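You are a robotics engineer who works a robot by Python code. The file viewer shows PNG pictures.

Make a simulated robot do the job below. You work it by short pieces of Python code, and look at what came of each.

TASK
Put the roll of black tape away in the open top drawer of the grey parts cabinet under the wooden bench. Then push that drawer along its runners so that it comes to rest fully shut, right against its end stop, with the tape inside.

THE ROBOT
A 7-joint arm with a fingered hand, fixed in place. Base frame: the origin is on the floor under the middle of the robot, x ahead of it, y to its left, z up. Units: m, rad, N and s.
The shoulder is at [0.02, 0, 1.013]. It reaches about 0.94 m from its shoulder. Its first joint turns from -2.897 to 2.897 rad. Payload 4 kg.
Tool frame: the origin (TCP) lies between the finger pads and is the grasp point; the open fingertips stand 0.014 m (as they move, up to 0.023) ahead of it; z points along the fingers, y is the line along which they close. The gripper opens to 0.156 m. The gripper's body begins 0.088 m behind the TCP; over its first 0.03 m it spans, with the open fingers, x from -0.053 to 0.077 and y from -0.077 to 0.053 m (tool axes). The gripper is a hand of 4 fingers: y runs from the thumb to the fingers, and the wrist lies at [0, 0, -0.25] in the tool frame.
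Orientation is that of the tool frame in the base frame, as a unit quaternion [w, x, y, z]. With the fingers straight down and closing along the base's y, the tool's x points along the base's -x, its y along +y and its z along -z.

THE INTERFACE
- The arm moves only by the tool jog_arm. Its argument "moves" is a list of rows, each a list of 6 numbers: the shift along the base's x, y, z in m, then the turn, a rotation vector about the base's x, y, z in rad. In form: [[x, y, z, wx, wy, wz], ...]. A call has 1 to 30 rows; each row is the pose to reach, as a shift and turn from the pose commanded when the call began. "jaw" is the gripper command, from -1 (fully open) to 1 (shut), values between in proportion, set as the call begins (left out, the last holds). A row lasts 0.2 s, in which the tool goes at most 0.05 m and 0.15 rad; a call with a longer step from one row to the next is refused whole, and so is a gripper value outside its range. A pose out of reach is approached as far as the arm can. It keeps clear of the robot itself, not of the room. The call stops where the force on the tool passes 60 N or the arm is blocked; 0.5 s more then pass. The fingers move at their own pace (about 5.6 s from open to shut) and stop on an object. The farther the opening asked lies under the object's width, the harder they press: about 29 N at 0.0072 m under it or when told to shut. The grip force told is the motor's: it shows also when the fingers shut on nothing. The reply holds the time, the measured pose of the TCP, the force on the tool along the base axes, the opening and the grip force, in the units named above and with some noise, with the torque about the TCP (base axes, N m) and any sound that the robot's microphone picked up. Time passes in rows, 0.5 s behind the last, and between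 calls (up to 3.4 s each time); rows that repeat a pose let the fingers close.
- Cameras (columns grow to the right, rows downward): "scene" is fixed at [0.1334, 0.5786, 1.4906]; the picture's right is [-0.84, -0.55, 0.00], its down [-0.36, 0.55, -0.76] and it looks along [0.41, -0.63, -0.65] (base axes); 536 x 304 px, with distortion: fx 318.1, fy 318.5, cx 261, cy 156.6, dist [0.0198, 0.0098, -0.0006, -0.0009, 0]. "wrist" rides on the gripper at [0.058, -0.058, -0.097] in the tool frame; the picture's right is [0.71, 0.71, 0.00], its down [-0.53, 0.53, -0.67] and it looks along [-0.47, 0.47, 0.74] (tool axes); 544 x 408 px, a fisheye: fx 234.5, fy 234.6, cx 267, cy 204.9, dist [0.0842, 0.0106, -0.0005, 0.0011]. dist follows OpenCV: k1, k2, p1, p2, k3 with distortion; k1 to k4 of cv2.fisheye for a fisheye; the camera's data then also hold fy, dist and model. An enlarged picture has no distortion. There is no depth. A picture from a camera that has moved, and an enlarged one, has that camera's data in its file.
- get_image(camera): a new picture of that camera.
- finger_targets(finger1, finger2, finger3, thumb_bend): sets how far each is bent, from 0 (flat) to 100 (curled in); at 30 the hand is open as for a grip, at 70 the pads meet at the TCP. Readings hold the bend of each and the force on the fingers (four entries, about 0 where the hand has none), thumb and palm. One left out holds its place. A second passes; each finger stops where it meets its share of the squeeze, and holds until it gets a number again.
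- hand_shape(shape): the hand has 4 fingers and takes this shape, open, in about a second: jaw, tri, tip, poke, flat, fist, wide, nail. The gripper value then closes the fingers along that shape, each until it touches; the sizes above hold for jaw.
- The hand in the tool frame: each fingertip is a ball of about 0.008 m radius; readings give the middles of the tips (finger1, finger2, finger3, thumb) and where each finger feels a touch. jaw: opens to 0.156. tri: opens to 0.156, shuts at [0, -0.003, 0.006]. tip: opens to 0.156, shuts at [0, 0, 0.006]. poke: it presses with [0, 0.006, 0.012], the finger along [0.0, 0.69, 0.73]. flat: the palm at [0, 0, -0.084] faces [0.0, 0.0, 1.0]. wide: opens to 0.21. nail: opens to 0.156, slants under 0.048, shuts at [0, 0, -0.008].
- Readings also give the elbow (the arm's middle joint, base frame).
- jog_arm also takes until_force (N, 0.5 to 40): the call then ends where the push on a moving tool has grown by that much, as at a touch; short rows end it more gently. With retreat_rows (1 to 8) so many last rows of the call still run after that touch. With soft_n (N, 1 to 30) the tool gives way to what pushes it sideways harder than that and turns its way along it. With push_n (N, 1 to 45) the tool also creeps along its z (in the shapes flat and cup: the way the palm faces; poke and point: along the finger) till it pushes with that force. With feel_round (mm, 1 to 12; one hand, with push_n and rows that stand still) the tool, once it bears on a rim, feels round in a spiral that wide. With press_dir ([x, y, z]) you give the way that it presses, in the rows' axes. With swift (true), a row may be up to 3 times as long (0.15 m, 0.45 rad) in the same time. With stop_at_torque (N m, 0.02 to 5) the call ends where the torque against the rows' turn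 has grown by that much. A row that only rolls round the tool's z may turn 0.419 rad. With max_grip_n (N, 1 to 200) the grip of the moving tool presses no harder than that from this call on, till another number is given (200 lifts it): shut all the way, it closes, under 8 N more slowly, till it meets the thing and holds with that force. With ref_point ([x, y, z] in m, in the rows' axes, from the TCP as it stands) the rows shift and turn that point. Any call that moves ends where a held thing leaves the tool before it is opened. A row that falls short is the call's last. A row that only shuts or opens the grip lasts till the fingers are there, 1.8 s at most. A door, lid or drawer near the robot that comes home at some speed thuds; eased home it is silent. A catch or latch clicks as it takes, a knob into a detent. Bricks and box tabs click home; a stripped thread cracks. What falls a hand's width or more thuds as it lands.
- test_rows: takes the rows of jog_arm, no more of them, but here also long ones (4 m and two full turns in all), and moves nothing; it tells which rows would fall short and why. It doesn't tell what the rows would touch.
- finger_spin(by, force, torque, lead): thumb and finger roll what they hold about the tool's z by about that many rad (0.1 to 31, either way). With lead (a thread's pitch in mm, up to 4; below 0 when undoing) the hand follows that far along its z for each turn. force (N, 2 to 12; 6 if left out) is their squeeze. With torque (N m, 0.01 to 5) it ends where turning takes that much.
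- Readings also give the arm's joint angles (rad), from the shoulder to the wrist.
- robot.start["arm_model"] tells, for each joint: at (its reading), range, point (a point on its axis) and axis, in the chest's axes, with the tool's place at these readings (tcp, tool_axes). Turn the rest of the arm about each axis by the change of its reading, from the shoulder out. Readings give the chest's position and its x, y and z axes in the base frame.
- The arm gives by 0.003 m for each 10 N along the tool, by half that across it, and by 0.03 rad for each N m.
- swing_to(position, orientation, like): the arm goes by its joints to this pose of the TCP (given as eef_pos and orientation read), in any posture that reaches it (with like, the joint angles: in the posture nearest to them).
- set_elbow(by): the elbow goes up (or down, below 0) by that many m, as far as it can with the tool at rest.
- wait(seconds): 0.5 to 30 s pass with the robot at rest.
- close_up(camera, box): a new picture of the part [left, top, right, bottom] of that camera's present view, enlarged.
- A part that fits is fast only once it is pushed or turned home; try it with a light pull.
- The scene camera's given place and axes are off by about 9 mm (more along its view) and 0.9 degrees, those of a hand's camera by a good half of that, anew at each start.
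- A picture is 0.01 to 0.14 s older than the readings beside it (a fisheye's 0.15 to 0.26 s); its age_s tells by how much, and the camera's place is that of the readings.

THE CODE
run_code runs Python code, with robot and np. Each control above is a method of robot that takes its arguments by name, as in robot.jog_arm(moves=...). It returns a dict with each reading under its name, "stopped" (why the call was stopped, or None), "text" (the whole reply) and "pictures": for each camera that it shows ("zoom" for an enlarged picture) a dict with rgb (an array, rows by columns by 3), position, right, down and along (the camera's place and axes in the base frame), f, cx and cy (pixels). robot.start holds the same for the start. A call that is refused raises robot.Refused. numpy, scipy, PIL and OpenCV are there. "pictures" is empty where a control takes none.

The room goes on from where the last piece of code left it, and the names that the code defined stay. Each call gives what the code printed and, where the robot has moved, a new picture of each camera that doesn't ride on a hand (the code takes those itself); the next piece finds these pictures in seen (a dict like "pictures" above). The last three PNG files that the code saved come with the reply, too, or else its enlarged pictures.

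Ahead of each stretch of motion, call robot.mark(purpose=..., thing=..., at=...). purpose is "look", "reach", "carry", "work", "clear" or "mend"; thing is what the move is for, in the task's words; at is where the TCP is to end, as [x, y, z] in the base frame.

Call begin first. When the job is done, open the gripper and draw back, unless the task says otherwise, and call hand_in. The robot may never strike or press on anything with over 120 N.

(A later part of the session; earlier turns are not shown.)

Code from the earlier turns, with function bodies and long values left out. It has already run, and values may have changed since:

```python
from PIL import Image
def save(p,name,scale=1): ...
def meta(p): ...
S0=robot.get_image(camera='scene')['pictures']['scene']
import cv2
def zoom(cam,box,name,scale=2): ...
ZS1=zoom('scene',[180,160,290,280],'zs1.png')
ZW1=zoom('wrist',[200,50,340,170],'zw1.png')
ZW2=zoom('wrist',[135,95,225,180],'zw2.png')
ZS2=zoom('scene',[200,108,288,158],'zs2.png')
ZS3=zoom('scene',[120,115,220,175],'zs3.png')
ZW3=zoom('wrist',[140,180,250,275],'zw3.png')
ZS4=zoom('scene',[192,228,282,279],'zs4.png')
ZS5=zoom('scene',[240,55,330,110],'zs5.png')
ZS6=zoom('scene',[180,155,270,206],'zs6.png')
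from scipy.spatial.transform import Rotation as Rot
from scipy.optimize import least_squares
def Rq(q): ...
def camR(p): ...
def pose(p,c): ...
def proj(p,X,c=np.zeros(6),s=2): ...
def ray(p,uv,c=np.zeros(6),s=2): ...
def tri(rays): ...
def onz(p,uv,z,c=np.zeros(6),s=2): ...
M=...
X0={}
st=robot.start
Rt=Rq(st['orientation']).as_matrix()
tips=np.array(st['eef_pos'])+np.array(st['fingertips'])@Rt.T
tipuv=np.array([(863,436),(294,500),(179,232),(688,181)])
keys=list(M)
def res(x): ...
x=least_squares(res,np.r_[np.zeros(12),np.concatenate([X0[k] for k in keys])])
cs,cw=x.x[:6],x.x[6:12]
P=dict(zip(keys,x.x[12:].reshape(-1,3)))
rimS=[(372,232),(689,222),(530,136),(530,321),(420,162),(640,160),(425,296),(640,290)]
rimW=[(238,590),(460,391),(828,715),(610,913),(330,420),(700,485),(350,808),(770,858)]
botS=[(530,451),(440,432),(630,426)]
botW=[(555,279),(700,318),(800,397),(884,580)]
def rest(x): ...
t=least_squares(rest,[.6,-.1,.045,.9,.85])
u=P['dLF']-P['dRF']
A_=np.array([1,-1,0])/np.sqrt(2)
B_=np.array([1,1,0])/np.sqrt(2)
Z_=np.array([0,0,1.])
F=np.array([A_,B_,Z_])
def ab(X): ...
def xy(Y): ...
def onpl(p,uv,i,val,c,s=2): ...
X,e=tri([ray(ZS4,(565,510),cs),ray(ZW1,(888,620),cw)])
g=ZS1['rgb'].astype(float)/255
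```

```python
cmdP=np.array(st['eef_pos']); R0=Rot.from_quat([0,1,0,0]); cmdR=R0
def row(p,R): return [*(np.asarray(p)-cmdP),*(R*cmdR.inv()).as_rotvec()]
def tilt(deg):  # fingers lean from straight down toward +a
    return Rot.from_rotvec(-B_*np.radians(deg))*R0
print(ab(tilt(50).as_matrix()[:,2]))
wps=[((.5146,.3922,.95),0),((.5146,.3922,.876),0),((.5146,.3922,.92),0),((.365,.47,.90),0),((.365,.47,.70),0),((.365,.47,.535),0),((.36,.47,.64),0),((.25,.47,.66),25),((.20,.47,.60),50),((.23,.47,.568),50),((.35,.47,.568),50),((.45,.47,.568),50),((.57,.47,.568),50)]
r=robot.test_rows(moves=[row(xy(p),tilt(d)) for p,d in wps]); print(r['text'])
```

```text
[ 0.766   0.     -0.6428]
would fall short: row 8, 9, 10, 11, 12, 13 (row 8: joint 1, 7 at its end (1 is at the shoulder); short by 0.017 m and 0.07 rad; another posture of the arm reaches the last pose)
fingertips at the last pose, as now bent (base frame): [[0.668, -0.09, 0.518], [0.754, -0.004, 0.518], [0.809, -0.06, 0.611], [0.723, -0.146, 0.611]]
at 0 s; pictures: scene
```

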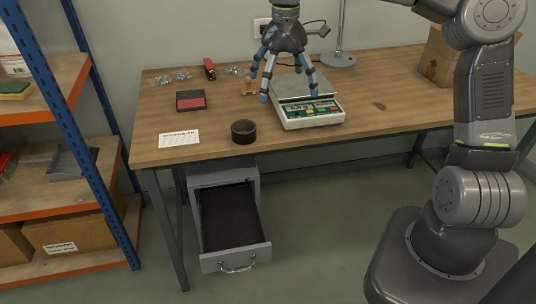

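```python
am=st['arm_model']; q0=np.array(am['at']); rng=np.array(am['range']); pts=np.array(am['point']); axs=np.array(am['axis']); axs/=np.linalg.norm(axs,axis=1)[:,None]
chest=np.array([0,0,1.013]); T0=np.array(am['tool_axes']).T
def rod(a,t):
    K=np.array([[0,-a[2],a[1]],[a[2],0,-a[0]],[-a[1],a[0],0]]); return np.eye(3)+np.sin(t)*K+(1-np.cos(t))*K@K
def fk(q):
    R=np.eye(3); p=np.zeros(3); J=[]; AX=[]
    for i in range(7):
        J.append(R@pts[i]+p+chest); AX.append(R@axs[i])
        Ri=rod(axs[i],q[i]-q0[i]); p=p+R@(pts[i]-Ri@pts[i]); R=R@Ri
    return R@np.array(am['tcp'])+p+chest, R@T0, np.array(J), np.array(AX)
def ik(q,p,R,it=40,k=0.0):
    q=q.copy(); Rm=R.as_matrix()
    for _ in range(it):
        pp,RR,J,AX=fk(q); e=np.r_[p-pp,Rot.from_matrix(Rm@RR.T).as_rotvec()*0.3]
        if np.linalg.norm(e)<2e-4: break
        Jm=np.r_[np.cross(AX,pp-J).T,AX.T*0.3]
        free=np.ones(7)
        for _ in range(4):
            Jf=Jm*free; dq=Jf.T@np.linalg.solve(Jf@Jf.T+1e-4*np.eye(6),e)
            bad=((q+dq<rng[:,0])|(q+dq>rng[:,1]))&(free>0)
            if not bad.any(): break
            free[bad]=0
        q=np.clip(q+dq*min(1,0.2/max(1e-9,abs(dq).max())),rng[:,0],rng[:,1])
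    return q,np.linalg.norm(e)
def ori(tl,yaw,roll):
    d=np.cos(np.radians(yaw))*A_+np.sin(np.radians(yaw))*B_
    return Rot.from_rotvec(np.cross(-Z_,d)*np.radians(tl))*Rot.from_rotvec(Z_*np.radians(roll))*R0
def sim(wl,q=None,show=True):
    q=q0.copy() if q is None else np.array(q); p,R,_,_=fk(q); R=Rot.from_matrix(R); worst=0
    for P1,R1 in wl:
        P1=xy(P1); rv=(R1*R.inv()).as_rotvec(); n=int(max(np.linalg.norm(P1-p)/.02,np.linalg.norm(rv)/.06))+1
        for s in np.arange(1,n+1)/n:
            q,e=ik(q,p+(P1-p)*s,Rot.from_rotvec(rv*s)*R); worst=max(worst,e)
        p,R=P1,R1; J=fk(q)[2]
        if show: print(ab(P1),np.round(q,2),round(e,4),'elb',np.round(ab(J[3]),2),'wr',np.round(ab(J[5]),2))
    return worst
def plan(r0,tl,yaw,r1):
    Ra=ori(0,0,r0); Rb=ori(tl,yaw,r1); Rm=Rot.from_rotvec((Rb*Ra.inv()).as_rotvec()/2)*Ra
    return [((.5146,.3922,.95),Ra),((.5146,.3922,.876),Ra),((.5146,.3922,.92),Ra),((.365,.47,.90),Ra),((.365,.47,.535),Ra),((.36,.47,.63),Ra),((.27,.47,.65),Rm),((.22,.47,.60),Rb),((.24,.47,.568),Rb),((.40,.47,.568),Rb),((.57,.47,.568),Rb)]
for a in [(0,50,0,0),(0,50,30,90),(90,45,35,90),(90,45,20,90)]:
    print(a); sim(plan(*a)); print(robot.test_rows(moves=[row(xy(p),R) for p,R in plan(*a)])['text'].split('\n')[0])
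```

```text
(0, 50, 0, 0)
[0.5146 0.3922 0.95  ] [-2.56 -1.03 -2.03  0.89  2.27 -1.6   1.77] 0.0 elb [0.29 0.11 1.17] wr [0.51 0.39 1.2 ]
[0.5146 0.3922 0.876 ] [-2.52 -1.09 -2.06  1.03  2.23 -1.45  1.82] 0.0 elb [0.3  0.09 1.15] wr [0.51 0.39 1.13]
[0.5146 0.3922 0.92  ] [-2.54 -1.05 -2.04  0.96  2.26 -1.53  1.79] 0.0 elb [0.29 0.1  1.16] wr [0.51 0.39 1.17]
[0.365 0.47  0.9  ] [-2.62 -0.94 -2.    1.32  2.29 -1.39  2.16] 0.0 elb [0.27 0.12 1.19] wr [0.37 0.47 1.15]
[0.365 0.47  0.535] [-2.83 -1.45 -2.44  1.23  2.09 -0.81  2.23] 0.01 elb [0.29 0.19 1.02] wr [0.36 0.46 0.79]
[0.36 0.47 0.63] [-2.79 -1.27 -2.37  1.34  2.16 -0.93  2.24] 0.0 elb [0.29 0.17 1.08] wr [0.36 0.47 0.88]
[0.27 0.47 0.65] [-2.85 -1.28 -2.17  1.68  1.48 -1.19  2.92] 0.0267 elb [0.28 0.19 1.08] wr [0.19 0.48 0.89]
[0.22 0.47 0.6 ] [-2.83 -1.38 -2.12  1.8   1.15 -1.4   2.92] 0.1369 elb [0.29 0.19 1.06] wr [0.14 0.46 0.86]
[0.24  0.47  0.568] [-2.83 -1.38 -2.19  1.76  1.15 -1.3   2.92] 0.1419 elb [0.29 0.19 1.05] wr [0.16 0.46 0.84]
[0.4   0.47  0.568] [-2.83 -1.38 -2.36  1.54  1.11 -1.13  2.92] 0.0836 elb [0.29 0.18 1.05] wr [0.26 0.46 0.81]
[0.57  0.47  0.568] [-2.83 -1.38 -2.54  1.32  1.06 -0.9   2.98] 0.0651 elb [0.29 0.18 1.05] wr [0.37 0.44 0.79]
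would fall short: row 8, 9, 10, 11 (row 8: joint 2, 7 at its end (1 is at the shoulder); short by 0.072 m and 0.436 rad; another posture of the arm reaches the last pose)
(0, 50, 30, 90)
[0.5146 0.3922 0.95  ] [-2.56 -1.03 -2.03  0.89  2.27 -1.6   1.77] 0.0 elb [0.29 0.11 1.17] wr [0.51 0.39 1.2 ]
[0.5146 0.3922 0.876 ] [-2.52 -1.09 -2.06  1.03  2.23 -1.45  1.82] 0.0 elb [0.3  0.09 1.15] wr [0.51 0.39 1.13]
[0.5146 0.3922 0.92  ] [-2.54 -1.05 -2.04  0.96  2.26 -1.53  1.79] 0.0 elb [0.29 0.1  1.16] wr [0.51 0.39 1.17]
[0.365 0.47  0.9  ] [-2.62 -0.94 -2.    1.32  2.29 -1.39  2.16] 0.0 elb [0.27 0.12 1.19] wr [0.37 0.47 1.15]
[0.365 0.47  0.535] [-2.83 -1.45 -2.44  1.23  2.09 -0.81  2.23] 0.01 elb [0.29 0.19 1.02] wr [0.36 0.46 0.79]
[0.36 0.47 0.63] [-2.79 -1.27 -2.37  1.34  2.16 -0.93  2.24] 0.0 elb [0.29 0.17 1.08] wr [0.36 0.47 0.88]
[0.27 0.47 0.65] [-2.85 -1.26 -2.2   1.81  1.32 -1.16  2.41] 0.0 elb [0.28 0.19 1.09] wr [0.16 0.46 0.87]
[0.22 0.47 0.6 ] [-2.85 -1.46 -2.32  2.05  0.55 -1.39  2.15] 0.024 elb [0.29 0.19 1.03] wr [0.07 0.36 0.78]
[0.24  0.47  0.568] [-2.85 -1.46 -2.39  2.    0.51 -1.29  2.18] 0.0329 elb [0.29 0.19 1.02] wr [0.1  0.36 0.76]
[0.4   0.47  0.568] [-2.79 -1.44 -2.52  1.72  0.46 -1.    2.13] 0.0 elb [0.3  0.17 1.03] wr [0.23 0.37 0.73]
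[0.57  0.47  0.568] [-2.69 -1.46 -2.56  1.32  0.53 -0.59  1.9 ] 0.015 elb [0.32 0.14 1.02] wr [0.4  0.37 0.74]
would fall short: row 8, 9, 10, 11 (row 8: joint 1, 2 at its end (1 is at the shoulder); short by 0.027 m and 0.332 rad; another posture of the arm reaches the last pose)
(90, 45, 35, 90)
[0.5146 0.3922 0.95  ] [-2.52 -1.13 -1.8   0.89  2.06 -1.68  0.25] 0.0 elb [0.3  0.1  1.14] wr [0.51 0.39 1.2 ]
[0.5146 0.3922 0.876 ] [-2.47 -1.2  -1.84  1.03  2.02 -1.54  0.3 ] 0.0 elb [0.32 0.08 1.12] wr [0.51 0.39 1.13]
[0.5146 0.3922 0.92  ] [-2.5  -1.16 -1.82  0.96  2.05 -1.62  0.27] 0.0 elb [0.31 0.09 1.14] wr [0.51 0.39 1.17]
[0.365 0.47  0.9  ] [-2.57 -1.09 -1.78  1.32  2.09 -1.51  0.68] 0.0 elb [0.29 0.11 1.16] wr [0.37 0.47 1.15]
[0.365 0.47  0.535] [-2.82 -1.46 -2.42  1.23  2.06 -0.82  0.67] 0.0098 elb [0.3  0.18 1.02] wr [0.36 0.46 0.79]
[0.36 0.47 0.63] [-2.78 -1.29 -2.34  1.34  2.13 -0.94  0.68] 0.0 elb [0.3  0.17 1.08] wr [0.36 0.47 0.88]
[0.27 0.47 0.65] [-2.85 -1.06 -2.38  1.92  1.36 -0.73  1.68] 0.0 elb [0.26 0.18 1.15] wr [0.19 0.42 0.88]
[0.22 0.47 0.6 ] [-2.86 -1.47 -2.31  2.03  0.57 -1.32  2.17] 0.0004 elb [0.29 0.2  1.02] wr [0.08 0.37 0.78]
[0.24  0.47  0.568] [-2.86 -1.47 -2.4   1.97  0.52 -1.22  2.2 ] 0.0096 elb [0.29 0.19 1.02] wr [0.1  0.36 0.75]
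[0.4   0.47  0.568] [-2.72 -1.41 -2.49  1.73  0.48 -0.87  2.08] 0.0 elb [0.31 0.15 1.03] wr [0.25 0.37 0.75]
[0.57  0.47  0.568] [-2.68 -1.46 -2.56  1.27  0.64 -0.44  1.81] 0.0067 elb [0.32 0.14 1.02] wr [0.42 0.37 0.75]
would fall short: row 9, 11 (row 9: joint 1, 2 at its end (1 is at the shoulder); short by 0.029 m and 0.0 rad; another posture of the arm reaches the last pose)
(90, 45, 20, 90)
[0.5146 0.3922 0.95  ] [-2.52 -1.13 -1.8   0.89  2.06 -1.68  0.25] 0.0 elb [0.3  0.1  1.14] wr [0.51 0.39 1.2 ]
[0.5146 0.3922 0.876 ] [-2.47 -1.2  -1.84  1.03  2.02 -1.54  0.3 ] 0.0 elb [0.32 0.08 1.12] wr [0.51 0.39 1.13]
[0.5146 0.3922 0.92  ] [-2.5  -1.16 -1.82  0.96  2.05 -1.62  0.27] 0.0 elb [0.31 0.09 1.14] wr [0.51 0.39 1.17]
[0.365 0.47  0.9  ] [-2.57 -1.09 -1.78  1.32  2.09 -1.51  0.68] 0.0 elb [0.29 0.11 1.16] wr [0.37 0.47 1.15]
[0.365 0.47  0.535] [-2.82 -1.46 -2.42  1.23  2.06 -0.82  0.67] 0.0098 elb [0.3  0.18 1.02] wr [0.36 0.46 0.79]
[0.36 0.47 0.63] [-2.78 -1.29 -2.34  1.34  2.13 -0.94  0.68] 0.0 elb [0.3  0.17 1.08] wr [0.36 0.47 0.88]
[0.27 0.47 0.65] [-2.86 -1.12 -2.32  1.86  1.41 -0.89  1.6 ] 0.0 elb [0.27 0.19 1.13] wr [0.18 0.44 0.88]
[0.22 0.47 0.6 ] [-2.86 -1.46 -2.25  1.99  0.75 -1.39  1.99] 0.0272 elb [0.29 0.2  1.03] wr [0.08 0.39 0.8 ]
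[0.24  0.47  0.568] [-2.86 -1.46 -2.33  1.94  0.71 -1.3   2.02] 0.0353 elb [0.29 0.2  1.02] wr [0.1  0.39 0.77]
[0.4   0.47  0.568] [-2.81 -1.46 -2.44  1.64  0.71 -1.04  1.87] 0.0 elb [0.3  0.18 1.02] wr [0.23 0.41 0.75]
[0.57  0.47  0.568] [-2.77 -1.47 -2.56  1.24  0.88 -0.64  1.58] 0.0123 elb [0.31 0.16 1.02] wr [0.4  0.4  0.76]
would fall short: row 8, 9, 10, 11 (row 8: joint 1, 2 at its end (1 is at the shoulder); short by 0.02 m and 0.105 rad; another posture of the arm reaches the last pose)
at 0 s; pictures: scene
```

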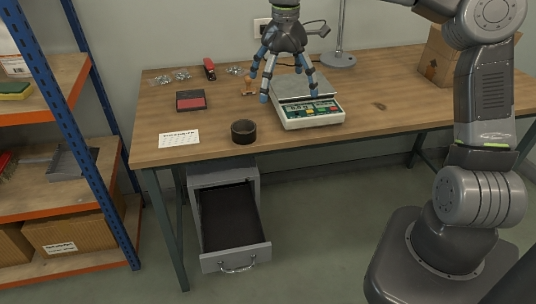

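```python
from scipy.optimize import minimize
def best_margin(p,R,qi):
    Rm=R.as_matrix()
    def eq(x):
        pp,RR,_,_=fk(x[:7]); return np.r_[p-pp,Rot.from_matrix(Rm@RR.T).as_rotvec()*0.3]
    s=minimize(lambda x:-x[7],np.r_[qi,0],constraints=[{'type':'eq','fun':eq},{'type':'ineq','fun':lambda x:np.r_[x[:7]-rng[:,0]-x[7],rng[:,1]-x[:7]-x[7]]}],method='SLSQP',options={'maxiter':100})
    return s.x[7],s.x[:7]
qa=np.array([-2.8,-1.4,-2.4,1.6,.8,-1,1.8])
for b in [.47,.455,.44]: print('place',b,best_margin(xy((.365,b,.535)),R0,np.array([-2.8,-1.4,-2.4,1.2,2.1,-.8,2.2])))
for b in [.47,.43,.39]:
  for tl in [35,40,45]:
    for yaw in [0,15,30]:
        out=[best_margin(xy((a,b,.572)),ori(tl,yaw,90),qa) for a in [.225,.555]]
        print(b,tl,yaw,[round(o[0],3) for o in out],np.round(ab(fk(out[1][1])[2][5]),3))
# swing option
pg=xy((.5146,.3922,.99))
for q3 in [.3,.5,.8,1.1]:
    q1,e=ik(np.array([.3+q3*.5,.9,q3,.9,2.7-q3*.3,-1.5,1.7]),pg,R0,200)
    tr=np.array([fk(q0+(q1-q0)*s)[0] for s in np.linspace(0,1,21)])
    print(np.round(q1,2),round(e,4),'len',np.linalg.norm(np.diff(tr,axis=0),axis=1).sum().round(3),tr[[5,10,15]].round(2).tolist())
```

```text
place 0.47 (np.float64(-0.009437129338735653), array([-2.8718, -1.4755, -2.4623,  1.1582,  2.1375, -0.8347,  2.19  ]))
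place 0.455 (np.float64(0.01975590751436742), array([-2.8426, -1.4463, -2.48  ,  1.2259,  2.1303, -0.8026,  2.2056]))
place 0.44 (np.float64(0.047195032588837275), array([-2.8151, -1.4189, -2.4969,  1.2886,  2.1225, -0.7717,  2.2191]))
0.47 35 0 [np.float64(-0.119), np.float64(-0.064)] [0.411 0.47  0.777]
0.47 35 15 [np.float64(-0.062), np.float64(-0.002)] [0.416 0.433 0.777]
0.47 35 30 [np.float64(-0.003), np.float64(0.019)] [0.431 0.398 0.777]
0.47 40 0 [np.float64(-0.155), np.float64(-0.071)] [0.394 0.47  0.764]
0.47 40 15 [np.float64(-0.094), np.float64(-0.006)] [0.4   0.428 0.764]
0.47 40 30 [np.float64(-0.03), np.float64(0.015)] [0.416 0.39  0.764]
0.47 45 0 [np.float64(-0.192), np.float64(-0.086)] [0.378 0.47  0.749]
0.47 45 15 [np.float64(-0.127), np.float64(-0.018)] [0.384 0.424 0.749]
0.47 45 30 [np.float64(-0.06), np.float64(0.004)] [0.402 0.382 0.749]
0.43 35 0 [np.float64(-0.064), np.float64(0.006)] [0.411 0.43  0.777]
0.43 35 15 [np.float64(-0.013), np.float64(0.037)] [0.416 0.393 0.777]
0.43 35 30 [np.float64(0.042), np.float64(0.051)] [0.431 0.358 0.777]
0.43 40 0 [np.float64(-0.102), np.float64(-0.003)] [0.394 0.43  0.764]
0.43 40 15 [np.float64(-0.048), np.float64(0.029)] [0.4   0.388 0.764]
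0.43 40 30 [np.float64(0.012), np.float64(0.043)] [0.416 0.35  0.764]
0.43 45 0 [np.float64(-0.142), np.float64(-0.018)] [0.378 0.43  0.749]
0.43 45 15 [np.float64(-0.085), np.float64(0.015)] [0.384 0.384 0.749]
0.43 45 30 [np.float64(-0.022), np.float64(0.029)] [0.402 0.342 0.749]
0.39 35 0 [np.float64(-0.016), np.float64(0.044)] [0.411 0.39  0.777]
0.39 35 15 [np.float64(0.03), np.float64(0.066)] [0.416 0.353 0.777]
0.39 35 30 [np.float64(0.082), np.float64(0.075)] [0.431 0.318 0.777]
0.39 40 0 [np.float64(-0.057), np.float64(0.032)] [0.394 0.39  0.764]
0.39 40 15 [np.float64(-0.008), np.float64(0.055)] [0.4   0.348 0.764]
0.39 40 30 [np.float64(0.047), np.float64(0.064)] [0.416 0.31  0.764]
0.39 45 0 [np.float64(-0.098), np.float64(0.015)] [0.378 0.39  0.749]
0.39 45 15 [np.float64(-0.048), np.float64(0.038)] [0.384 0.344 0.749]
0.39 45 30 [np.float64(0.009), np.float64(0.047)] [0.402 0.302 0.749]
[ 0.34  0.85  0.5   0.78  2.77 -1.58  1.57] 0.0001 len 0.68 [[0.45, -0.03, 1.29], [0.5, 0.05, 1.29], [0.6, 0.03, 1.14]]
[ 0.4   0.88  0.65  0.78  2.65 -1.6   1.61] 0.0001 len 0.697 [[0.45, -0.02, 1.3], [0.5, 0.06, 1.29], [0.6, 0.04, 1.14]]
[ 0.47  0.93  0.87  0.78  2.48 -1.63  1.67] 0.0001 len 0.725 [[0.45, -0.01, 1.3], [0.5, 0.07, 1.28], [0.6, 0.05, 1.12]]
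[ 0.52  0.99  1.06  0.78  2.32 -1.68  1.71] 0.0001 len 0.755 [[0.45, -0.01, 1.31], [0.5, 0.09, 1.28], [0.6, 0.06, 1.11]]
at 0 s; pictures: none, as the robot has not moved
```

```python
pg=xy((.5146,.3922,.96))
q1,e=ik(np.array([.4,.9,.6,.85,2.65,-1.55,1.6]),pg,R0,200); print(q1,e)
for a in [(0,50,0,0),(0,50,0,45),(0,50,0,90),(0,50,15,45)]:
    print(a); sim(plan(*a),q1)
qb=np.array([-.3,1.3,.3,1.6,1.8,-.8,2.4])
for tl,yaw,rl in [(50,0,0),(45,0,0),(50,15,0),(50,0,45),(50,0,90)]:
    print(tl,yaw,rl)
    for a in [.22,.555]:
        m,q=best_margin(xy((a,.47,.568)),ori(tl,yaw,rl),qb); print('  ',round(m,2),q.round(2),ab(fk(q)[2][3]).round(2))
print('apron',[onpl(ZS3,(368,566),0,a,cs) for a in (.48,.5,.52)])
def undist_scene(uv):
    K=np.array([[S0['f'],0,S0['cx']],[0,S0['fy'],S0['cy']],[0,0,1]]); n=cv2.undistortPoints(np.array([[uv]],float),K,np.array(S0['dist']))[0,0]
    return n*S0['f']+[S0['cx'],S0['cy']]
print('leg foot',onpl(S0,undist_scene((182,291.5)),2,0,cs,1),onpl(S0,undist_scene((189.5,290)),2,0,cs,1))
```

```text
[ 0.4126  0.8729  0.6225  0.8685  2.6776 -1.5106  1.6204] 2.490964262985057e-06
(0, 50, 0, 0)
[0.5146 0.3922 0.95  ] [ 0.42  0.87  0.62  0.9   2.68 -1.48  1.63] 0.0001 elb [0.26 0.13 1.2 ] wr [0.51 0.39 1.2 ]
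[0.5146 0.3922 0.876 ] [ 0.44  0.92  0.6   1.03  2.66 -1.32  1.66] 0.0 elb [0.27 0.13 1.19] wr [0.51 0.39 1.13]
[0.5146 0.3922 0.92  ] [ 0.43  0.89  0.62  0.96  2.67 -1.41  1.64] 0.0 elb [0.26 0.13 1.19] wr [0.51 0.39 1.17]
[0.365 0.47  0.9  ] [ 0.29  0.73  0.66  1.32  2.7  -1.24  1.96] 0.0 elb [0.21 0.15 1.24] wr [0.37 0.47 1.15]
[0.365 0.47  0.535] [ 0.13  1.39  0.43  1.16  2.48 -0.73  2.05] 0.0 elb [0.26 0.23 1.04] wr [0.37 0.47 0.79]
[0.36 0.47 0.63] [ 0.18  1.16  0.48  1.34  2.51 -0.8   2.07] 0.0 elb [0.26 0.21 1.11] wr [0.36 0.47 0.88]
[0.27 0.47 0.65] [-0.43  0.91  0.05  1.76  2.15 -0.55  2.9 ] 0.0 elb [0.11 0.28 1.18] wr [0.16 0.47 0.88]
[0.22 0.47 0.6 ] [-1.35  1.4  -0.69  1.66  2.82 -0.47  2.97] 0.0 elb [-0.14  0.3   1.04] wr [0.03 0.47 0.76]
[0.24  0.47  0.568] [-1.3   1.49 -0.68  1.59  2.83 -0.45  2.99] 0.0 elb [-0.13  0.31  1.01] wr [0.05 0.47 0.73]
[0.4   0.47  0.568] [-0.96  1.57 -0.75  1.43  2.75 -0.3   2.85] 0.0 elb [-0.02  0.34  0.99] wr [0.21 0.47 0.73]
[0.57  0.47  0.568] [-0.46  1.65 -0.7   0.94  2.68 -0.36  2.6 ] 0.0 elb [0.14 0.31 0.96] wr [0.38 0.47 0.73]
(0, 50, 0, 45)
[0.5146 0.3922 0.95  ] [ 0.42  0.87  0.62  0.9   2.68 -1.48  1.63] 0.0001 elb [0.26 0.13 1.2 ] wr [0.51 0.39 1.2 ]
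[0.5146 0.3922 0.876 ] [ 0.44  0.92  0.6   1.03  2.66 -1.32  1.66] 0.0 elb [0.27 0.13 1.19] wr [0.51 0.39 1.13]
[0.5146 0.3922 0.92  ] [ 0.43  0.89  0.62  0.96  2.67 -1.41  1.64] 0.0 elb [0.26 0.13 1.19] wr [0.51 0.39 1.17]
[0.365 0.47  0.9  ] [ 0.29  0.73  0.66  1.32  2.7  -1.24  1.96] 0.0 elb [0.21 0.15 1.24] wr [0.37 0.47 1.15]
[0.365 0.47  0.535] [ 0.13  1.39  0.43  1.16  2.48 -0.73  2.05] 0.0 elb [0.26 0.23 1.04] wr [0.37 0.47 0.79]
[0.36 0.47 0.63] [ 0.18  1.16  0.48  1.34  2.51 -0.8   2.07] 0.0 elb [0.26 0.21 1.11] wr [0.36 0.47 0.88]
[0.27 0.47 0.65] [-0.31  0.96  0.21  1.67  2.12 -0.74  2.48] 0.0 elb [0.14 0.27 1.17] wr [0.16 0.49 0.88]
[0.22 0.47 0.6 ] [-0.74  1.19  0.01  1.66  1.77 -0.91  2.77] 0.0 elb [0.03 0.33 1.1 ] wr [0.03 0.47 0.76]
[0.24  0.47  0.568] [-0.72  1.28 -0.01  1.59  1.74 -0.87  2.78] 0.0 elb [0.04 0.34 1.07] wr [0.05 0.47 0.73]
[0.4   0.47  0.568] [-0.49  1.34 -0.14  1.43  1.64 -0.69  2.63] 0.0 elb [0.11 0.32 1.05] wr [0.21 0.47 0.73]
[0.57  0.47  0.568] [-0.17  1.53 -0.12  0.94  1.74 -0.59  2.18] 0.0 elb [0.21 0.28 0.99] wr [0.38 0.47 0.73]
(0, 50, 0, 90)
[0.5146 0.3922 0.95  ] [ 0.42  0.87  0.62  0.9   2.68 -1.48  1.63] 0.0001 elb [0.26 0.13 1.2 ] wr [0.51 0.39 1.2 ]
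[0.5146 0.3922 0.876 ] [ 0.44  0.92  0.6   1.03  2.66 -1.32  1.66] 0.0 elb [0.27 0.13 1.19] wr [0.51 0.39 1.13]
[0.5146 0.3922 0.92  ] [ 0.43  0.89  0.62  0.96  2.67 -1.41  1.64] 0.0 elb [0.26 0.13 1.19] wr [0.51 0.39 1.17]
[0.365 0.47  0.9  ] [ 0.29  0.73  0.66  1.32  2.7  -1.24  1.96] 0.0 elb [0.21 0.15 1.24] wr [0.37 0.47 1.15]
[0.365 0.47  0.535] [ 0.13  1.39  0.43  1.16  2.48 -0.73  2.05] 0.0 elb [0.26 0.23 1.04] wr [0.37 0.47 0.79]
[0.36 0.47 0.63] [ 0.18  1.16  0.48  1.34  2.51 -0.8   2.07] 0.0 elb [0.26 0.21 1.11] wr [0.36 0.47 0.88]
[0.27 0.47 0.65] [-0.25  1.03  0.32  1.57  2.11 -0.92  2.04] 0.0 elb [0.16 0.28 1.15] wr [0.17 0.52 0.87]
[0.22 0.47 0.6 ] [-0.62  1.2   0.15  1.66  1.65 -1.01  2.  ] 0.0001 elb [0.06 0.33 1.1 ] wr [0.03 0.47 0.76]
[0.24  0.47  0.568] [-0.6   1.29  0.12  1.59  1.62 -0.98  2.01] 0.0 elb [0.07 0.33 1.07] wr [0.05 0.47 0.73]
[0.4   0.47  0.568] [-0.39  1.33 -0.01  1.43  1.52 -0.78  1.85] 0.0 elb [0.14 0.31 1.05] wr [0.21 0.47 0.73]
[0.57  0.47  0.568] [-0.12  1.53 -0.01  0.94  1.62 -0.64  1.41] 0.0 elb [0.22 0.27 0.99] wr [0.38 0.47 0.73]
(0, 50, 15, 45)
[0.5146 0.3922 0.95  ] [ 0.42  0.87  0.62  0.9   2.68 -1.48  1.63] 0.0001 elb [0.26 0.13 1.2 ] wr [0.51 0.39 1.2 ]
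[0.5146 0.3922 0.876 ] [ 0.44  0.92  0.6   1.03  2.66 -1.32  1.66] 0.0 elb [0.27 0.13 1.19] wr [0.51 0.39 1.13]
[0.5146 0.3922 0.92  ] [ 0.43  0.89  0.62  0.96  2.67 -1.41  1.64] 0.0 elb [0.26 0.13 1.19] wr [0.51 0.39 1.17]
[0.365 0.47  0.9  ] [ 0.29  0.73  0.66  1.32  2.7  -1.24  1.96] 0.0 elb [0.21 0.15 1.24] wr [0.37 0.47 1.15]
[0.365 0.47  0.535] [ 0.13  1.39  0.43  1.16  2.48 -0.73  2.05] 0.0 elb [0.26 0.23 1.04] wr [0.37 0.47 0.79]
[0.36 0.47 0.63] [ 0.18  1.16  0.48  1.34  2.51 -0.8   2.07] 0.0 elb [0.26 0.21 1.11] wr [0.36 0.47 0.88]
[0.27 0.47 0.65] [-0.37  0.9   0.11  1.78  2.03 -0.56  2.63] 0.0 elb [0.12 0.27 1.18] wr [0.16 0.46 0.88]
[0.22 0.47 0.6 ] [-1.38  1.36 -0.66  1.84  2.11 -0.25  2.99] 0.0 elb [-0.15  0.3   1.05] wr [0.03 0.42 0.76]
[0.24  0.47  0.568] [-1.37  1.49 -0.7   1.76  2.17 -0.19  2.99] 0.0 elb [-0.15  0.3   1.01] wr [0.05 0.42 0.73]
[0.4   0.47  0.568] [-1.14  1.73 -0.96  1.6   2.16  0.11  2.99] 0.0 elb [-0.07  0.32  0.94] wr [0.21 0.42 0.73]
[0.57  0.47  0.568] [-0.61  1.75 -0.98  1.16  1.91  0.1   2.96] 0.0 elb [0.1  0.32 0.94] wr [0.38 0.42 0.73]
50 0 0
   0.01 [-1.34  1.49 -0.67  1.59  2.85 -0.47  2.99] [-0.14  0.3   1.01]
   0.3 [-0.49  1.62 -0.66  1.01  2.56 -0.35  2.7 ] [0.13 0.32 0.97]
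45 0 0
   0.05 [-1.26  1.41 -0.62  1.62  2.81 -0.42  2.95] [-0.12  0.31  1.04]
   0.39 [-0.38  1.54 -0.5   1.    2.47 -0.38  2.61] [0.16 0.31 0.99]
50 15 0
   -0.09 [ 0.43  2.15  1.19  1.77  0.15 -1.79  3.09] [0.25 0.14 0.82]
   0.19 [ 0.6   1.87  1.16  1.21  0.4  -1.02  2.81] [0.31 0.1  0.9 ]
50 0 45
   0.48 [-1.17  1.38 -0.47  1.59  2.38 -0.56  2.52] [-0.09  0.32  1.04]
   0.56 [-0.13  1.5   0.    1.01  1.58 -0.65  2.25] [0.21 0.27 1.  ]
50 0 90
   0.78 [-0.75  1.28  0.    1.59  1.76 -0.89  2.01] [0.02 0.34 1.07]
   0.56 [-0.13  1.5   0.    1.01  1.58 -0.65  1.47] [0.21 0.27 1.  ]
apron [array([0.48  , 0.6921, 0.787 ]), array([0.5   , 0.6968, 0.7693]), array([0.52  , 0.7015, 0.7516])]
leg foot [0.4791 0.7306 0.    ] [0.479  0.6954 0.    ]
at 0 s; pictures: none, as the robot has not moved
```

```python
def show(r):
    print('t',r['clock'],'stop',r['stopped'],'ab',ab(r['eef_pos']),'quat',r['orientation'],'F(ab)',ab(r['ft_force']).round(1),'w',r['gripper_width'],'g',r['grasp_force'])
    print('  q',r['joint angles'],'elb',ab(r['elbow']).round(3),'bend',r['bend'],'ff',r['finger forces'])
pg=xy((.5146,.3922,.965))
q1,e=ik(np.array([.4,.87,.62,.85,2.68,-1.52,1.62]),pg,R0,200)
robot.mark(purpose='reach',thing='roll of black tape',at=[float(v) for v in xy((.5146,.3922,.876))])
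r=robot.swing_to(position=[float(v) for v in pg],orientation=[0,0,1,0],like=[float(v) for v in q1]); print(r['text']); show(r)
cmdP=pg.copy(); cmdR=R0
W1=robot.get_image(camera='wrist')['pictures']['wrist']; save(W1,'w1.png',2)
ZW4=zoom('wrist',[177,45,357,225],'zw4.png')
```

```text
clock: 6.3
eef_pos: [0.6407, -0.0859, 0.9656]
orientation: [0.001, -0.001, 1.0, 0.0]
ft_force: [0.2, -0.1, 0.4]
torque: [-0.02, 0.02, 0.0]
gripper_width: 0.1559
grasp_force: 0.0
shape: jaw
bend: [30.0, 30.0, 30.0, 30.0]
finger forces: [0.0, 0.1, 0.1, 0.0, 0.0, 0.0]
fingertips: [[0.0862, 0.0, 0.0054], [-0.0001, 0.0867, 0.006], [-0.0859, 0.0001, 0.0058], [-0.0002, -0.0858, 0.0067]]
joint angles: [0.405, 0.869, 0.613, 0.857, 2.684, -1.522, 1.614]
elbow: [0.2734, -0.0868, 1.2013]
chest position: [0.0008, 0.0005, 1.0137]
chest axes: [[1.0, 0.0, 0.0], [0.0, 1.0, 0.0], [0.0, 0.0, 1.0]]
t 6.3 stop None ab [0.5138 0.3923 0.9656] quat [0.001, -0.001, 1.0, 0.0] F(ab) [0.2 0.1 0.4] w 0.1559 g 0.0
  q [0.405, 0.869, 0.613, 0.857, 2.684, -1.522, 1.614] elb [0.255 0.132 1.201] bend [30.0, 30.0, 30.0, 30.0] ff [0.0, 0.1, 0.1, 0.0, 0.0, 0.0]
zw4.png {'position': array([ 0.5822, -0.1451,  1.0613]), 'right': array([-0.7074,  0.7068,  0.    ]), 'down': array([0.5264, 0.5267, 0.6675]), 'along': array([ 0.4718,  0.4722, -0.7446]), 'f': 601.2, 'cx': 271.8, 'cy': 486.6, 'age_s': 0.189} (544, 544, 3)
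at 6 s; pictures: scene, w1.png, zw4.png
```

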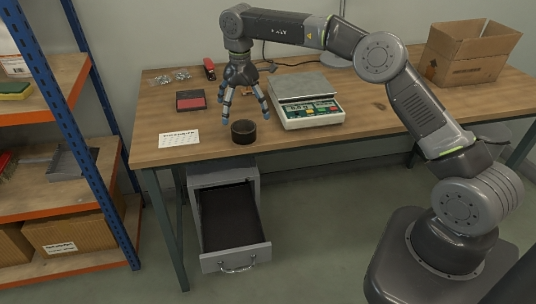

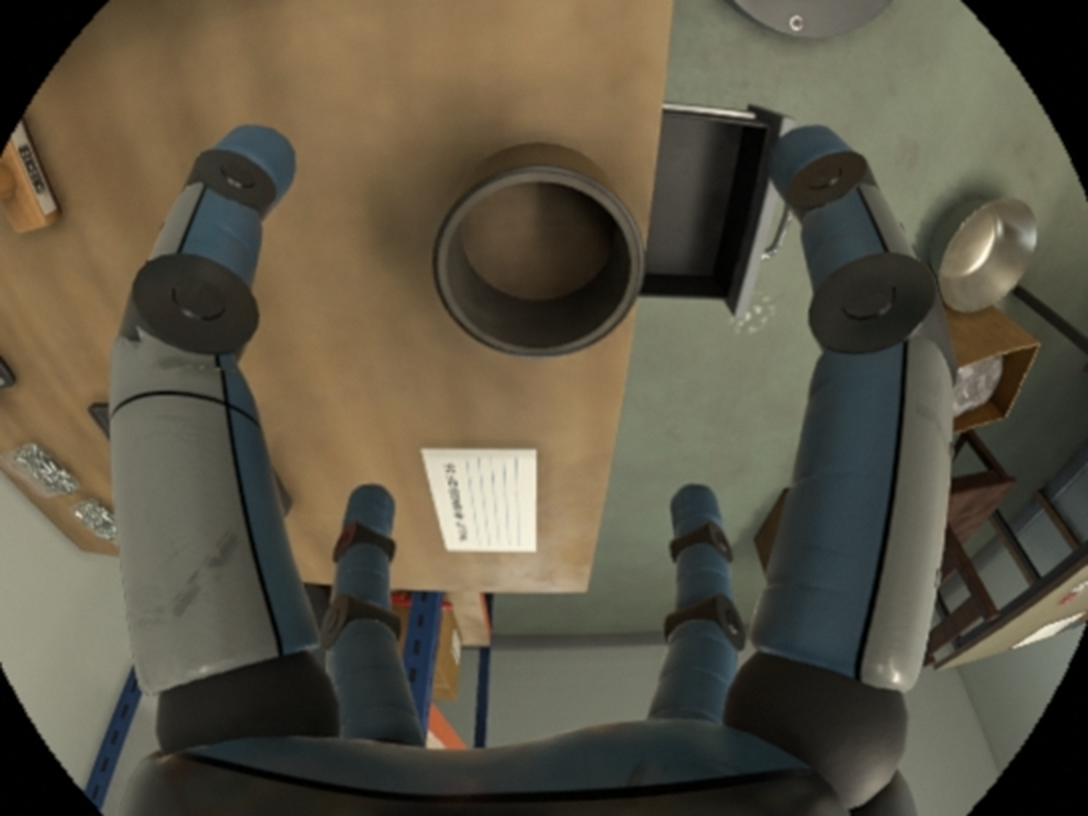

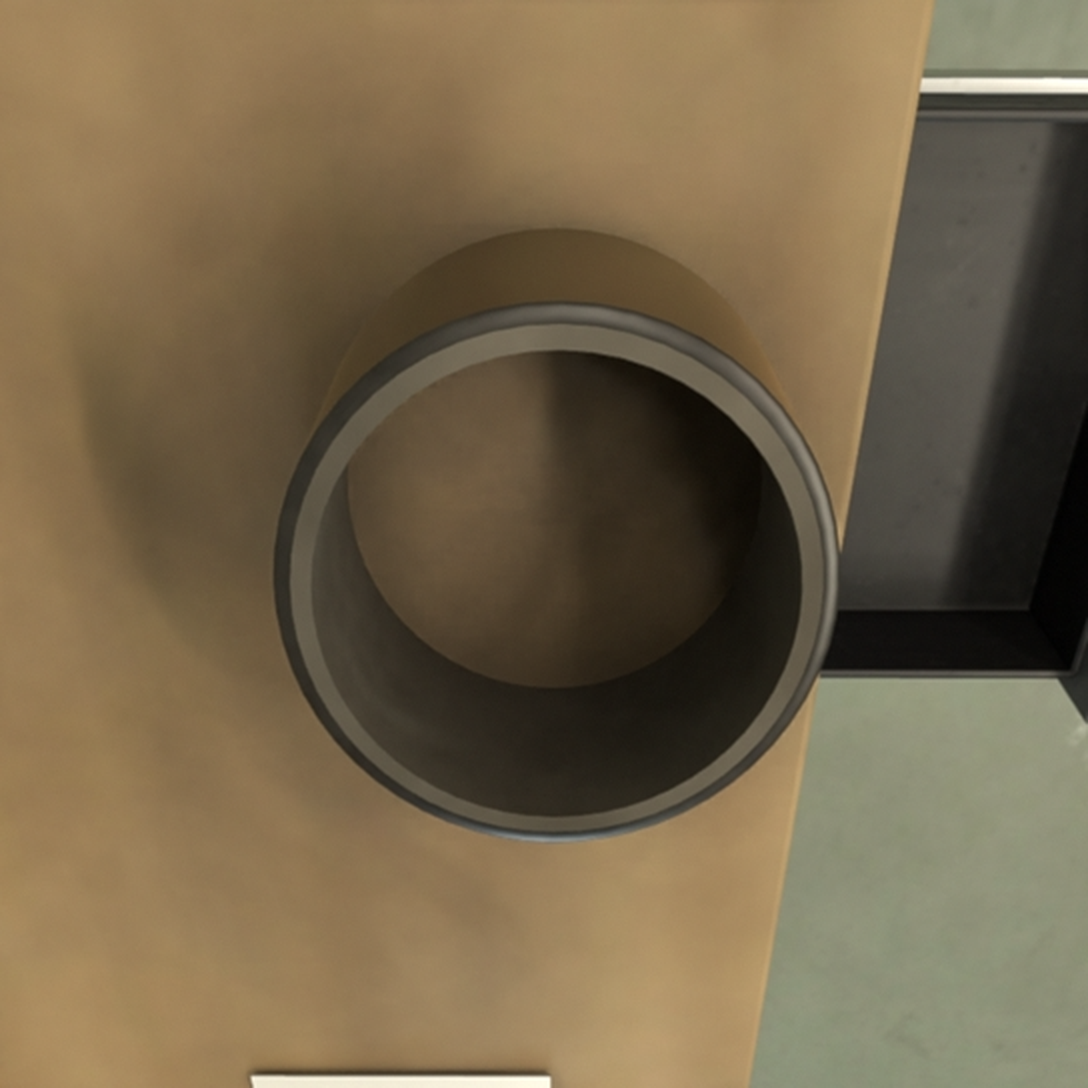

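```python
rim4=[(273,572),(839,572),(556,302),(556,842)]
def rest2(x):
    c=x[:2]; r=x[2]; zt=x[3]; zb=x[4]
    return [np.linalg.norm(onz(ZW4,u,zt,cw)[:2]-c)-r for u in rim4]+[np.linalg.norm(onz(ZW2,u,zt,cw)[:2]-c)-r for u in rimW]+[np.linalg.norm(onz(ZW4,(556,228),zb,cw)[:2]-c)-r]+[np.linalg.norm(onz(ZW2,u,zb,cw)[:2]-c)-r for u in botW]
t2=least_squares(rest2,t.x); print(t2.x,ab([*t2.x[:2],0]),t2.fun)
print([ab(onz(ZW4,u,.8894,cw)) for u in rim4])
for a,b in [((274,267),(251,1076)),((611,267),(551,1076))]:
    X,e=tri([ray(ZW3,a,cw),ray(ZW4,b,cw)]); print('card',ab(X),e)
X,e=tri([ray(ZW1,(710,806),cw),ray(ZW4,(1029,609),cw)]); print('floor corner',ab(X),e)
X,e=tri([ray(ZW1,(725,872),cw),ray(ZW4,(1072,672),cw)]); print('wall top corner',ab(X),e)
ZS8=zoom('scene',[190,0,330,150],'zs8.png')
```

```text
[ 0.6384 -0.0868  0.0412  0.8935  0.8508] [0.5128 0.39   0.    ] [-0.     -0.0001 -0.0001 -0.0001 -0.     -0.0002  0.0002 -0.0002 -0.
  0.      0.0002  0.      0.0002  0.0001  0.0001 -0.0002  0.    ]
[array([0.5544, 0.3854, 0.8894]), array([0.4711, 0.3853, 0.8894]), array([0.513 , 0.3498, 0.8894]), array([0.5124, 0.4341, 0.8894])]
card [0.5885 0.5336 0.8521] [2.890384323703653e-05, 2.8903843237026636e-05]
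card [0.5127 0.5337 0.852 ] [3.439008877966469e-06, 3.4390088778749392e-06]
floor corner [0.2834 0.5649 0.5186] [0.00042383691114434305, 0.0004238369111443338]
wall top corner [0.2821 0.5663 0.5785] [0.0002482114091687633, 0.0002482114091688458]
zs8.png {'position': array([0.1334, 0.5786, 1.4906]), 'right': array([-0.8375, -0.5464,  0.    ]), 'down': array([-0.3577,  0.5482, -0.756 ]), 'along': array([ 0.4131, -0.6331, -0.6546]), 'f': 654.8, 'cx': 269.9, 'cy': 319.7, 'age_s': 0.024} (306, 536, 3)
at 6 s; pictures: zs8.png
```

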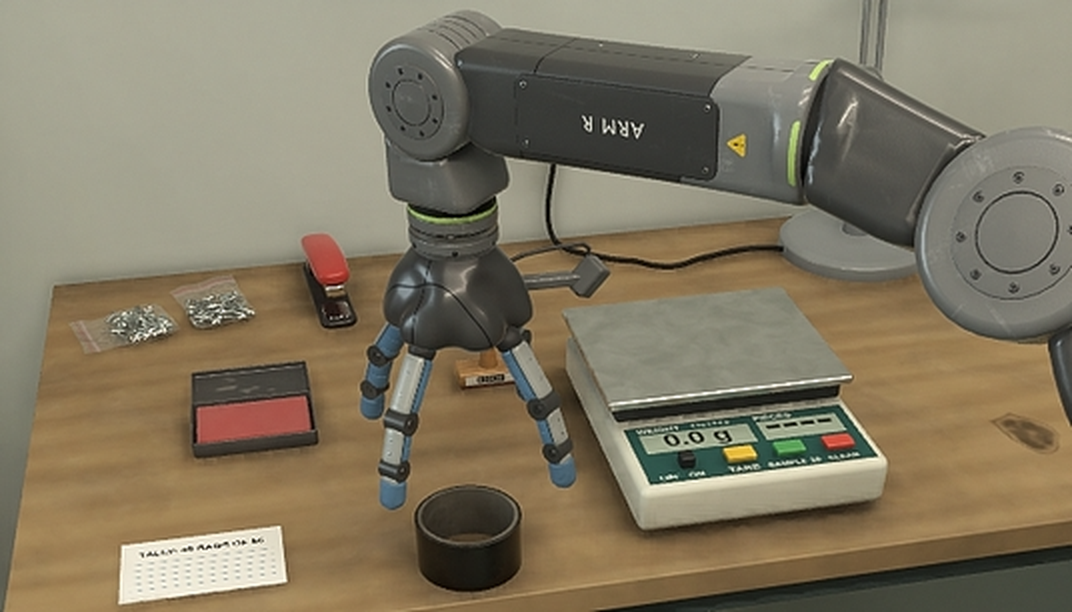

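```python
def jog(poses,**kw):
    global cmdP,cmdR
    rows=[[float(v) for v in row(xy(p),R)] for p,R in poses]
    r=robot.jog_arm(moves=rows,**kw)
    if r['stopped'] is None: cmdP,cmdR=xy(poses[-1][0]),poses[-1][1]
    else: cmdP=np.array(r['eef_pos']); cmdR=Rq(r['orientation']); print(r['text'])
    show(r); return r
def ease(n): s=np.arange(1,n+1)/n; return s*s*(3-2*s)
def line(p1,n,R=None,e=True):
    p0=ab(cmdP); return [(p0+(np.array(p1)-p0)*s,cmdR if R is None else R) for s in (ease(n) if e else np.arange(1,n+1)/n)]
G=np.array([.513,.3905,.879])
robot.mark(purpose='reach',thing='roll of black tape',at=[float(v) for v in xy(G)])
r=jog(line(G,7),jaw=-0.4)
if r['stopped'] is None and abs(r['ft_force'][2])<3:
    r=jog([(G,R0)],jaw=1,max_grip_n=15); print(r['text'])
W2=robot.get_image(camera='wrist')['pictures']['wrist']; save(W2,'w2.png',2)
ZS9=zoom('scene',[200,100,288,155],'zs9.png')
```

```text
t 8.2 stop None ab [0.514  0.3891 0.8783] quat [0.0, -0.001, 1.0, -0.001] F(ab) [ 0.7 -0.6  0.1] w 0.1065 g 0.0
  q [0.515, 0.953, 0.756, 1.042, 2.527, -1.349, 1.709] elb [0.276 0.114 1.18 ] bend [42.0, 42.0, 42.0, 43.0] ff [0.0, 0.1, 0.1, 0.0, 0.0, 0.0]
t 10.1 stop None ab [0.5139 0.3891 0.8781] quat [0.0, -0.001, 1.0, -0.001] F(ab) [ 0.8 -0.2  0.3] w 0.0764 g 14.6
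  q [0.515, 0.953, 0.756, 1.044, 2.527, -1.349, 1.709] elb [0.276 0.114 1.18 ] bend [51.0, 51.0, 51.0, 50.0] ff [12.6, 12.9, 12.8, 0.1, 12.7, 0.0]
clock: 10.1
eef_pos: [0.6385, -0.0882, 0.8781]
orientation: [0.0, -0.001, 1.0, -0.001]
ft_force: [0.4, -0.7, 0.3]
mean force: [0.18, 0.22, -0.02]
torque: [0.0, 0.01, 0.0]
gripper_width: 0.0764
grasp_force: 14.6
shape: jaw
bend: [51.0, 51.0, 51.0, 50.0]
finger forces: [12.6, 12.9, 12.8, 0.1, 12.7, 0.0]
fingertips: [[0.046, 0.0005, 0.0069], [-0.0003, 0.045, 0.0059], [-0.046, -0.0001, 0.0057], [0.0002, -0.0455, 0.0064]]
touch: [[0.0408, 0.0008, 0.006], [0.0001, 0.0397, 0.0066], [-0.0406, -0.0002, 0.0059], [0.0005, -0.0402, 0.006]]
joint angles: [0.515, 0.953, 0.756, 1.044, 2.527, -1.349, 1.709]
elbow: [0.2761, -0.1146, 1.1803]
joints allow a turn about the tool's z of: [1.396, -4.887]
chest position: [0.0008, 0.0005, 1.0137]
chest axes: [[1.0, 0.0, 0.0], [0.0, 1.0, 0.0], [0.0, 0.0, 1.0]]
zs9.png {'position': array([0.1334, 0.5786, 1.4906]), 'right': array([-0.8375, -0.5464,  0.    ]), 'down': array([-0.3577,  0.5482, -0.756 ]), 'along': array([ 0.4131, -0.6331, -0.6546]), 'f': 1773.8, 'cx': 362.7, 'cy': 314.8, 'age_s': 0.03} (306, 536, 3)
at 10 s; pictures: scene, w2.png, zs9.png
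```

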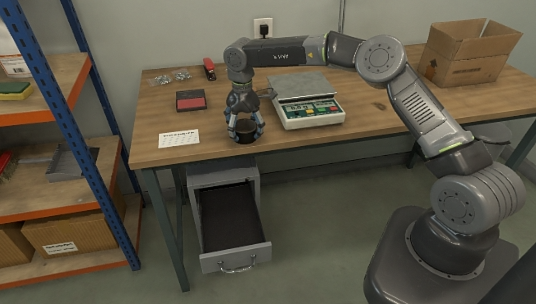

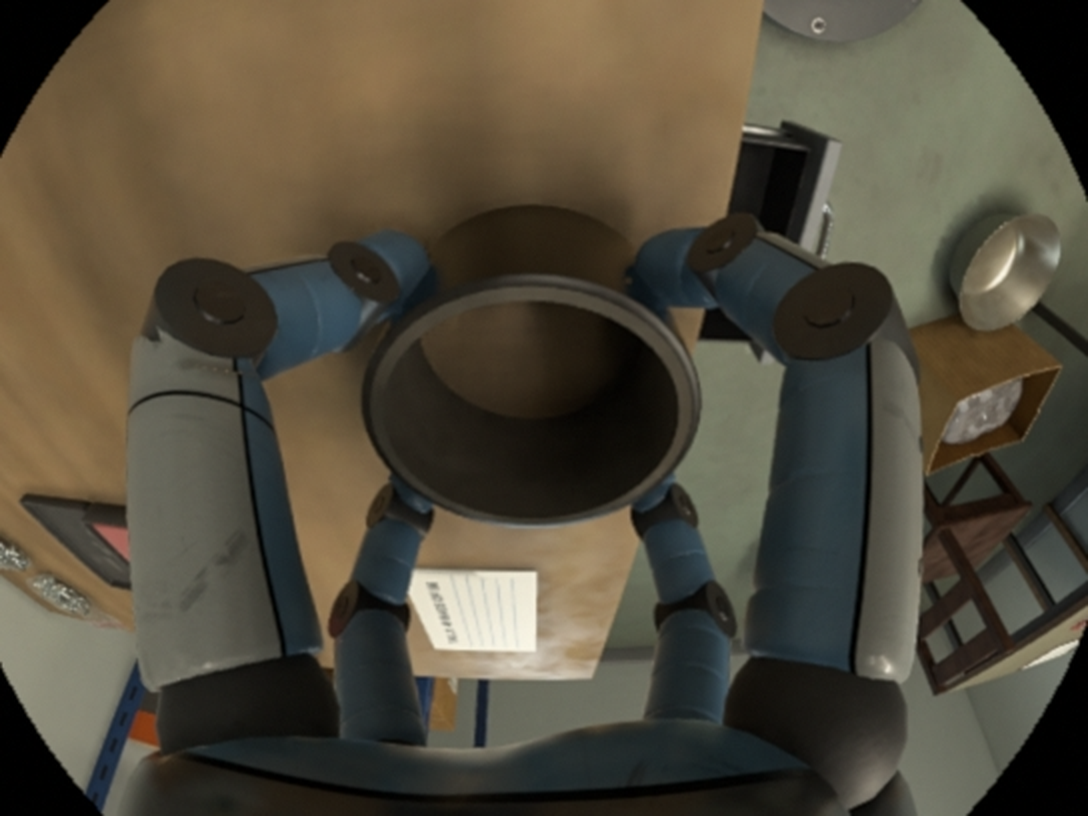

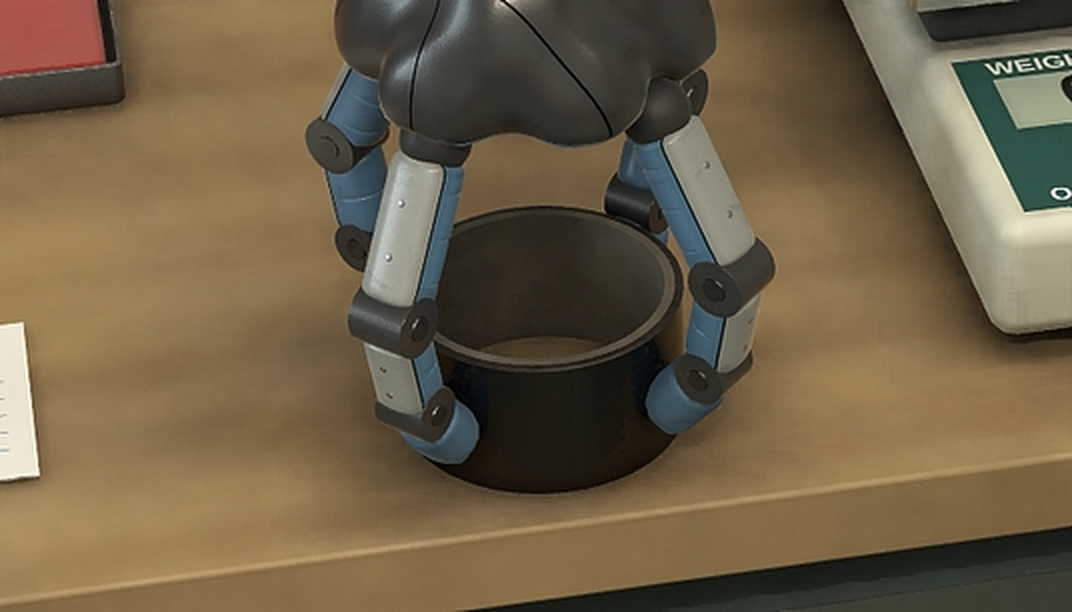

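```python
from scipy.interpolate import BSpline
def prof(n,acc=0.25):
    tt=np.linspace(0,1,1001); v=np.minimum(1,np.minimum(tt,1-tt)/acc); s=np.cumsum(v); s/=s[-1]
    return np.interp(np.arange(1,n+1)/n,tt,s)
def curve(cp,n,acc=0.25):
    cp=np.array([ab(cmdP)]+[list(c) for c in cp]); k=2; m=len(cp)
    sp=BSpline(np.r_[[0]*k,np.linspace(0,1,m-k+1),[1]*k],cp,k); X=sp(np.linspace(0,1,1000))
    L=np.r_[0,np.cumsum(np.linalg.norm(np.diff(X,axis=0),axis=1))]; s=prof(n,acc)
    return np.array([np.interp(s*L[-1],L,X[:,i]) for i in range(3)]).T,s
D=np.array([.368,.468,.565])
path,s=curve([(.513,.3905,.925),(.368,.468,.925),(.368,.468,.82),D],24)
print(path.round(3), np.linalg.norm(np.diff(path,axis=0),axis=1).max())
tr=robot.test_rows(moves=[[float(v) for v in row(xy(p),R0)] for p in path]); print(tr['text'])
if 'would fall short' not in tr['text']:
    robot.mark(purpose='carry',thing='roll of black tape',at=[float(v) for v in xy((.368,.468,.542))])
    r=jog([(p,R0) for p in path])
    W3=robot.get_image(camera='wrist')['pictures']['wrist']; save(W3,'w3.png',2)
    ZS10=zoom('scene',[160,130,320,290],'zs10.png')
```

```text
[[0.513 0.391 0.881]
 [0.512 0.391 0.889]
 [0.508 0.393 0.9  ]
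 [0.497 0.399 0.912]
 [0.48  0.408 0.92 ]
 [0.456 0.421 0.924]
 [0.431 0.434 0.925]
 [0.405 0.448 0.921]
 [0.382 0.46  0.909]
 [0.369 0.467 0.885]
 [0.368 0.468 0.856]
 [0.368 0.468 0.826]
 [0.368 0.468 0.797]
 [0.368 0.468 0.768]
 [0.368 0.468 0.739]
 [0.368 0.468 0.71 ]
 [0.368 0.468 0.681]
 [0.368 0.468 0.652]
 [0.368 0.468 0.625]
 [0.368 0.468 0.604]
 [0.368 0.468 0.587]
 [0.368 0.468 0.575]
 [0.368 0.468 0.567]
 [0.368 0.468 0.565]] 0.02908759754001833
every row is in reach
fingertips at the last pose, as now bent (base frame): [[0.545, 0.071, 0.559], [0.591, 0.116, 0.559], [0.637, 0.071, 0.559], [0.591, 0.025, 0.559]]
t 15.5 stop None ab [0.3673 0.4692 0.565 ] quat [-0.003, -0.001, 1.0, 0.001] F(ab) [ 0.1  0.3 -0.5] w 0.0764 g 15.2
  q [0.239, 1.363, 0.592, 1.222, 2.29, -0.808, 2.14] elb [0.28  0.197 1.052] bend [51.0, 51.0, 51.0, 50.0] ff [12.6, 13.3, 12.9, 0.1, 12.9, 0.1]
zs10.png {'position': array([0.1334, 0.5786, 1.4906]), 'right': array([-0.8375, -0.5464,  0.    ]), 'down': array([-0.3577,  0.5482, -0.756 ]), 'along': array([ 0.4131, -0.6331, -0.6546]), 'f': 611.5, 'cx': 307.9, 'cy': 50.9, 'age_s': 0.047} (306, 536, 3)
at 15 s; pictures: scene, w3.png, zs10.png
```

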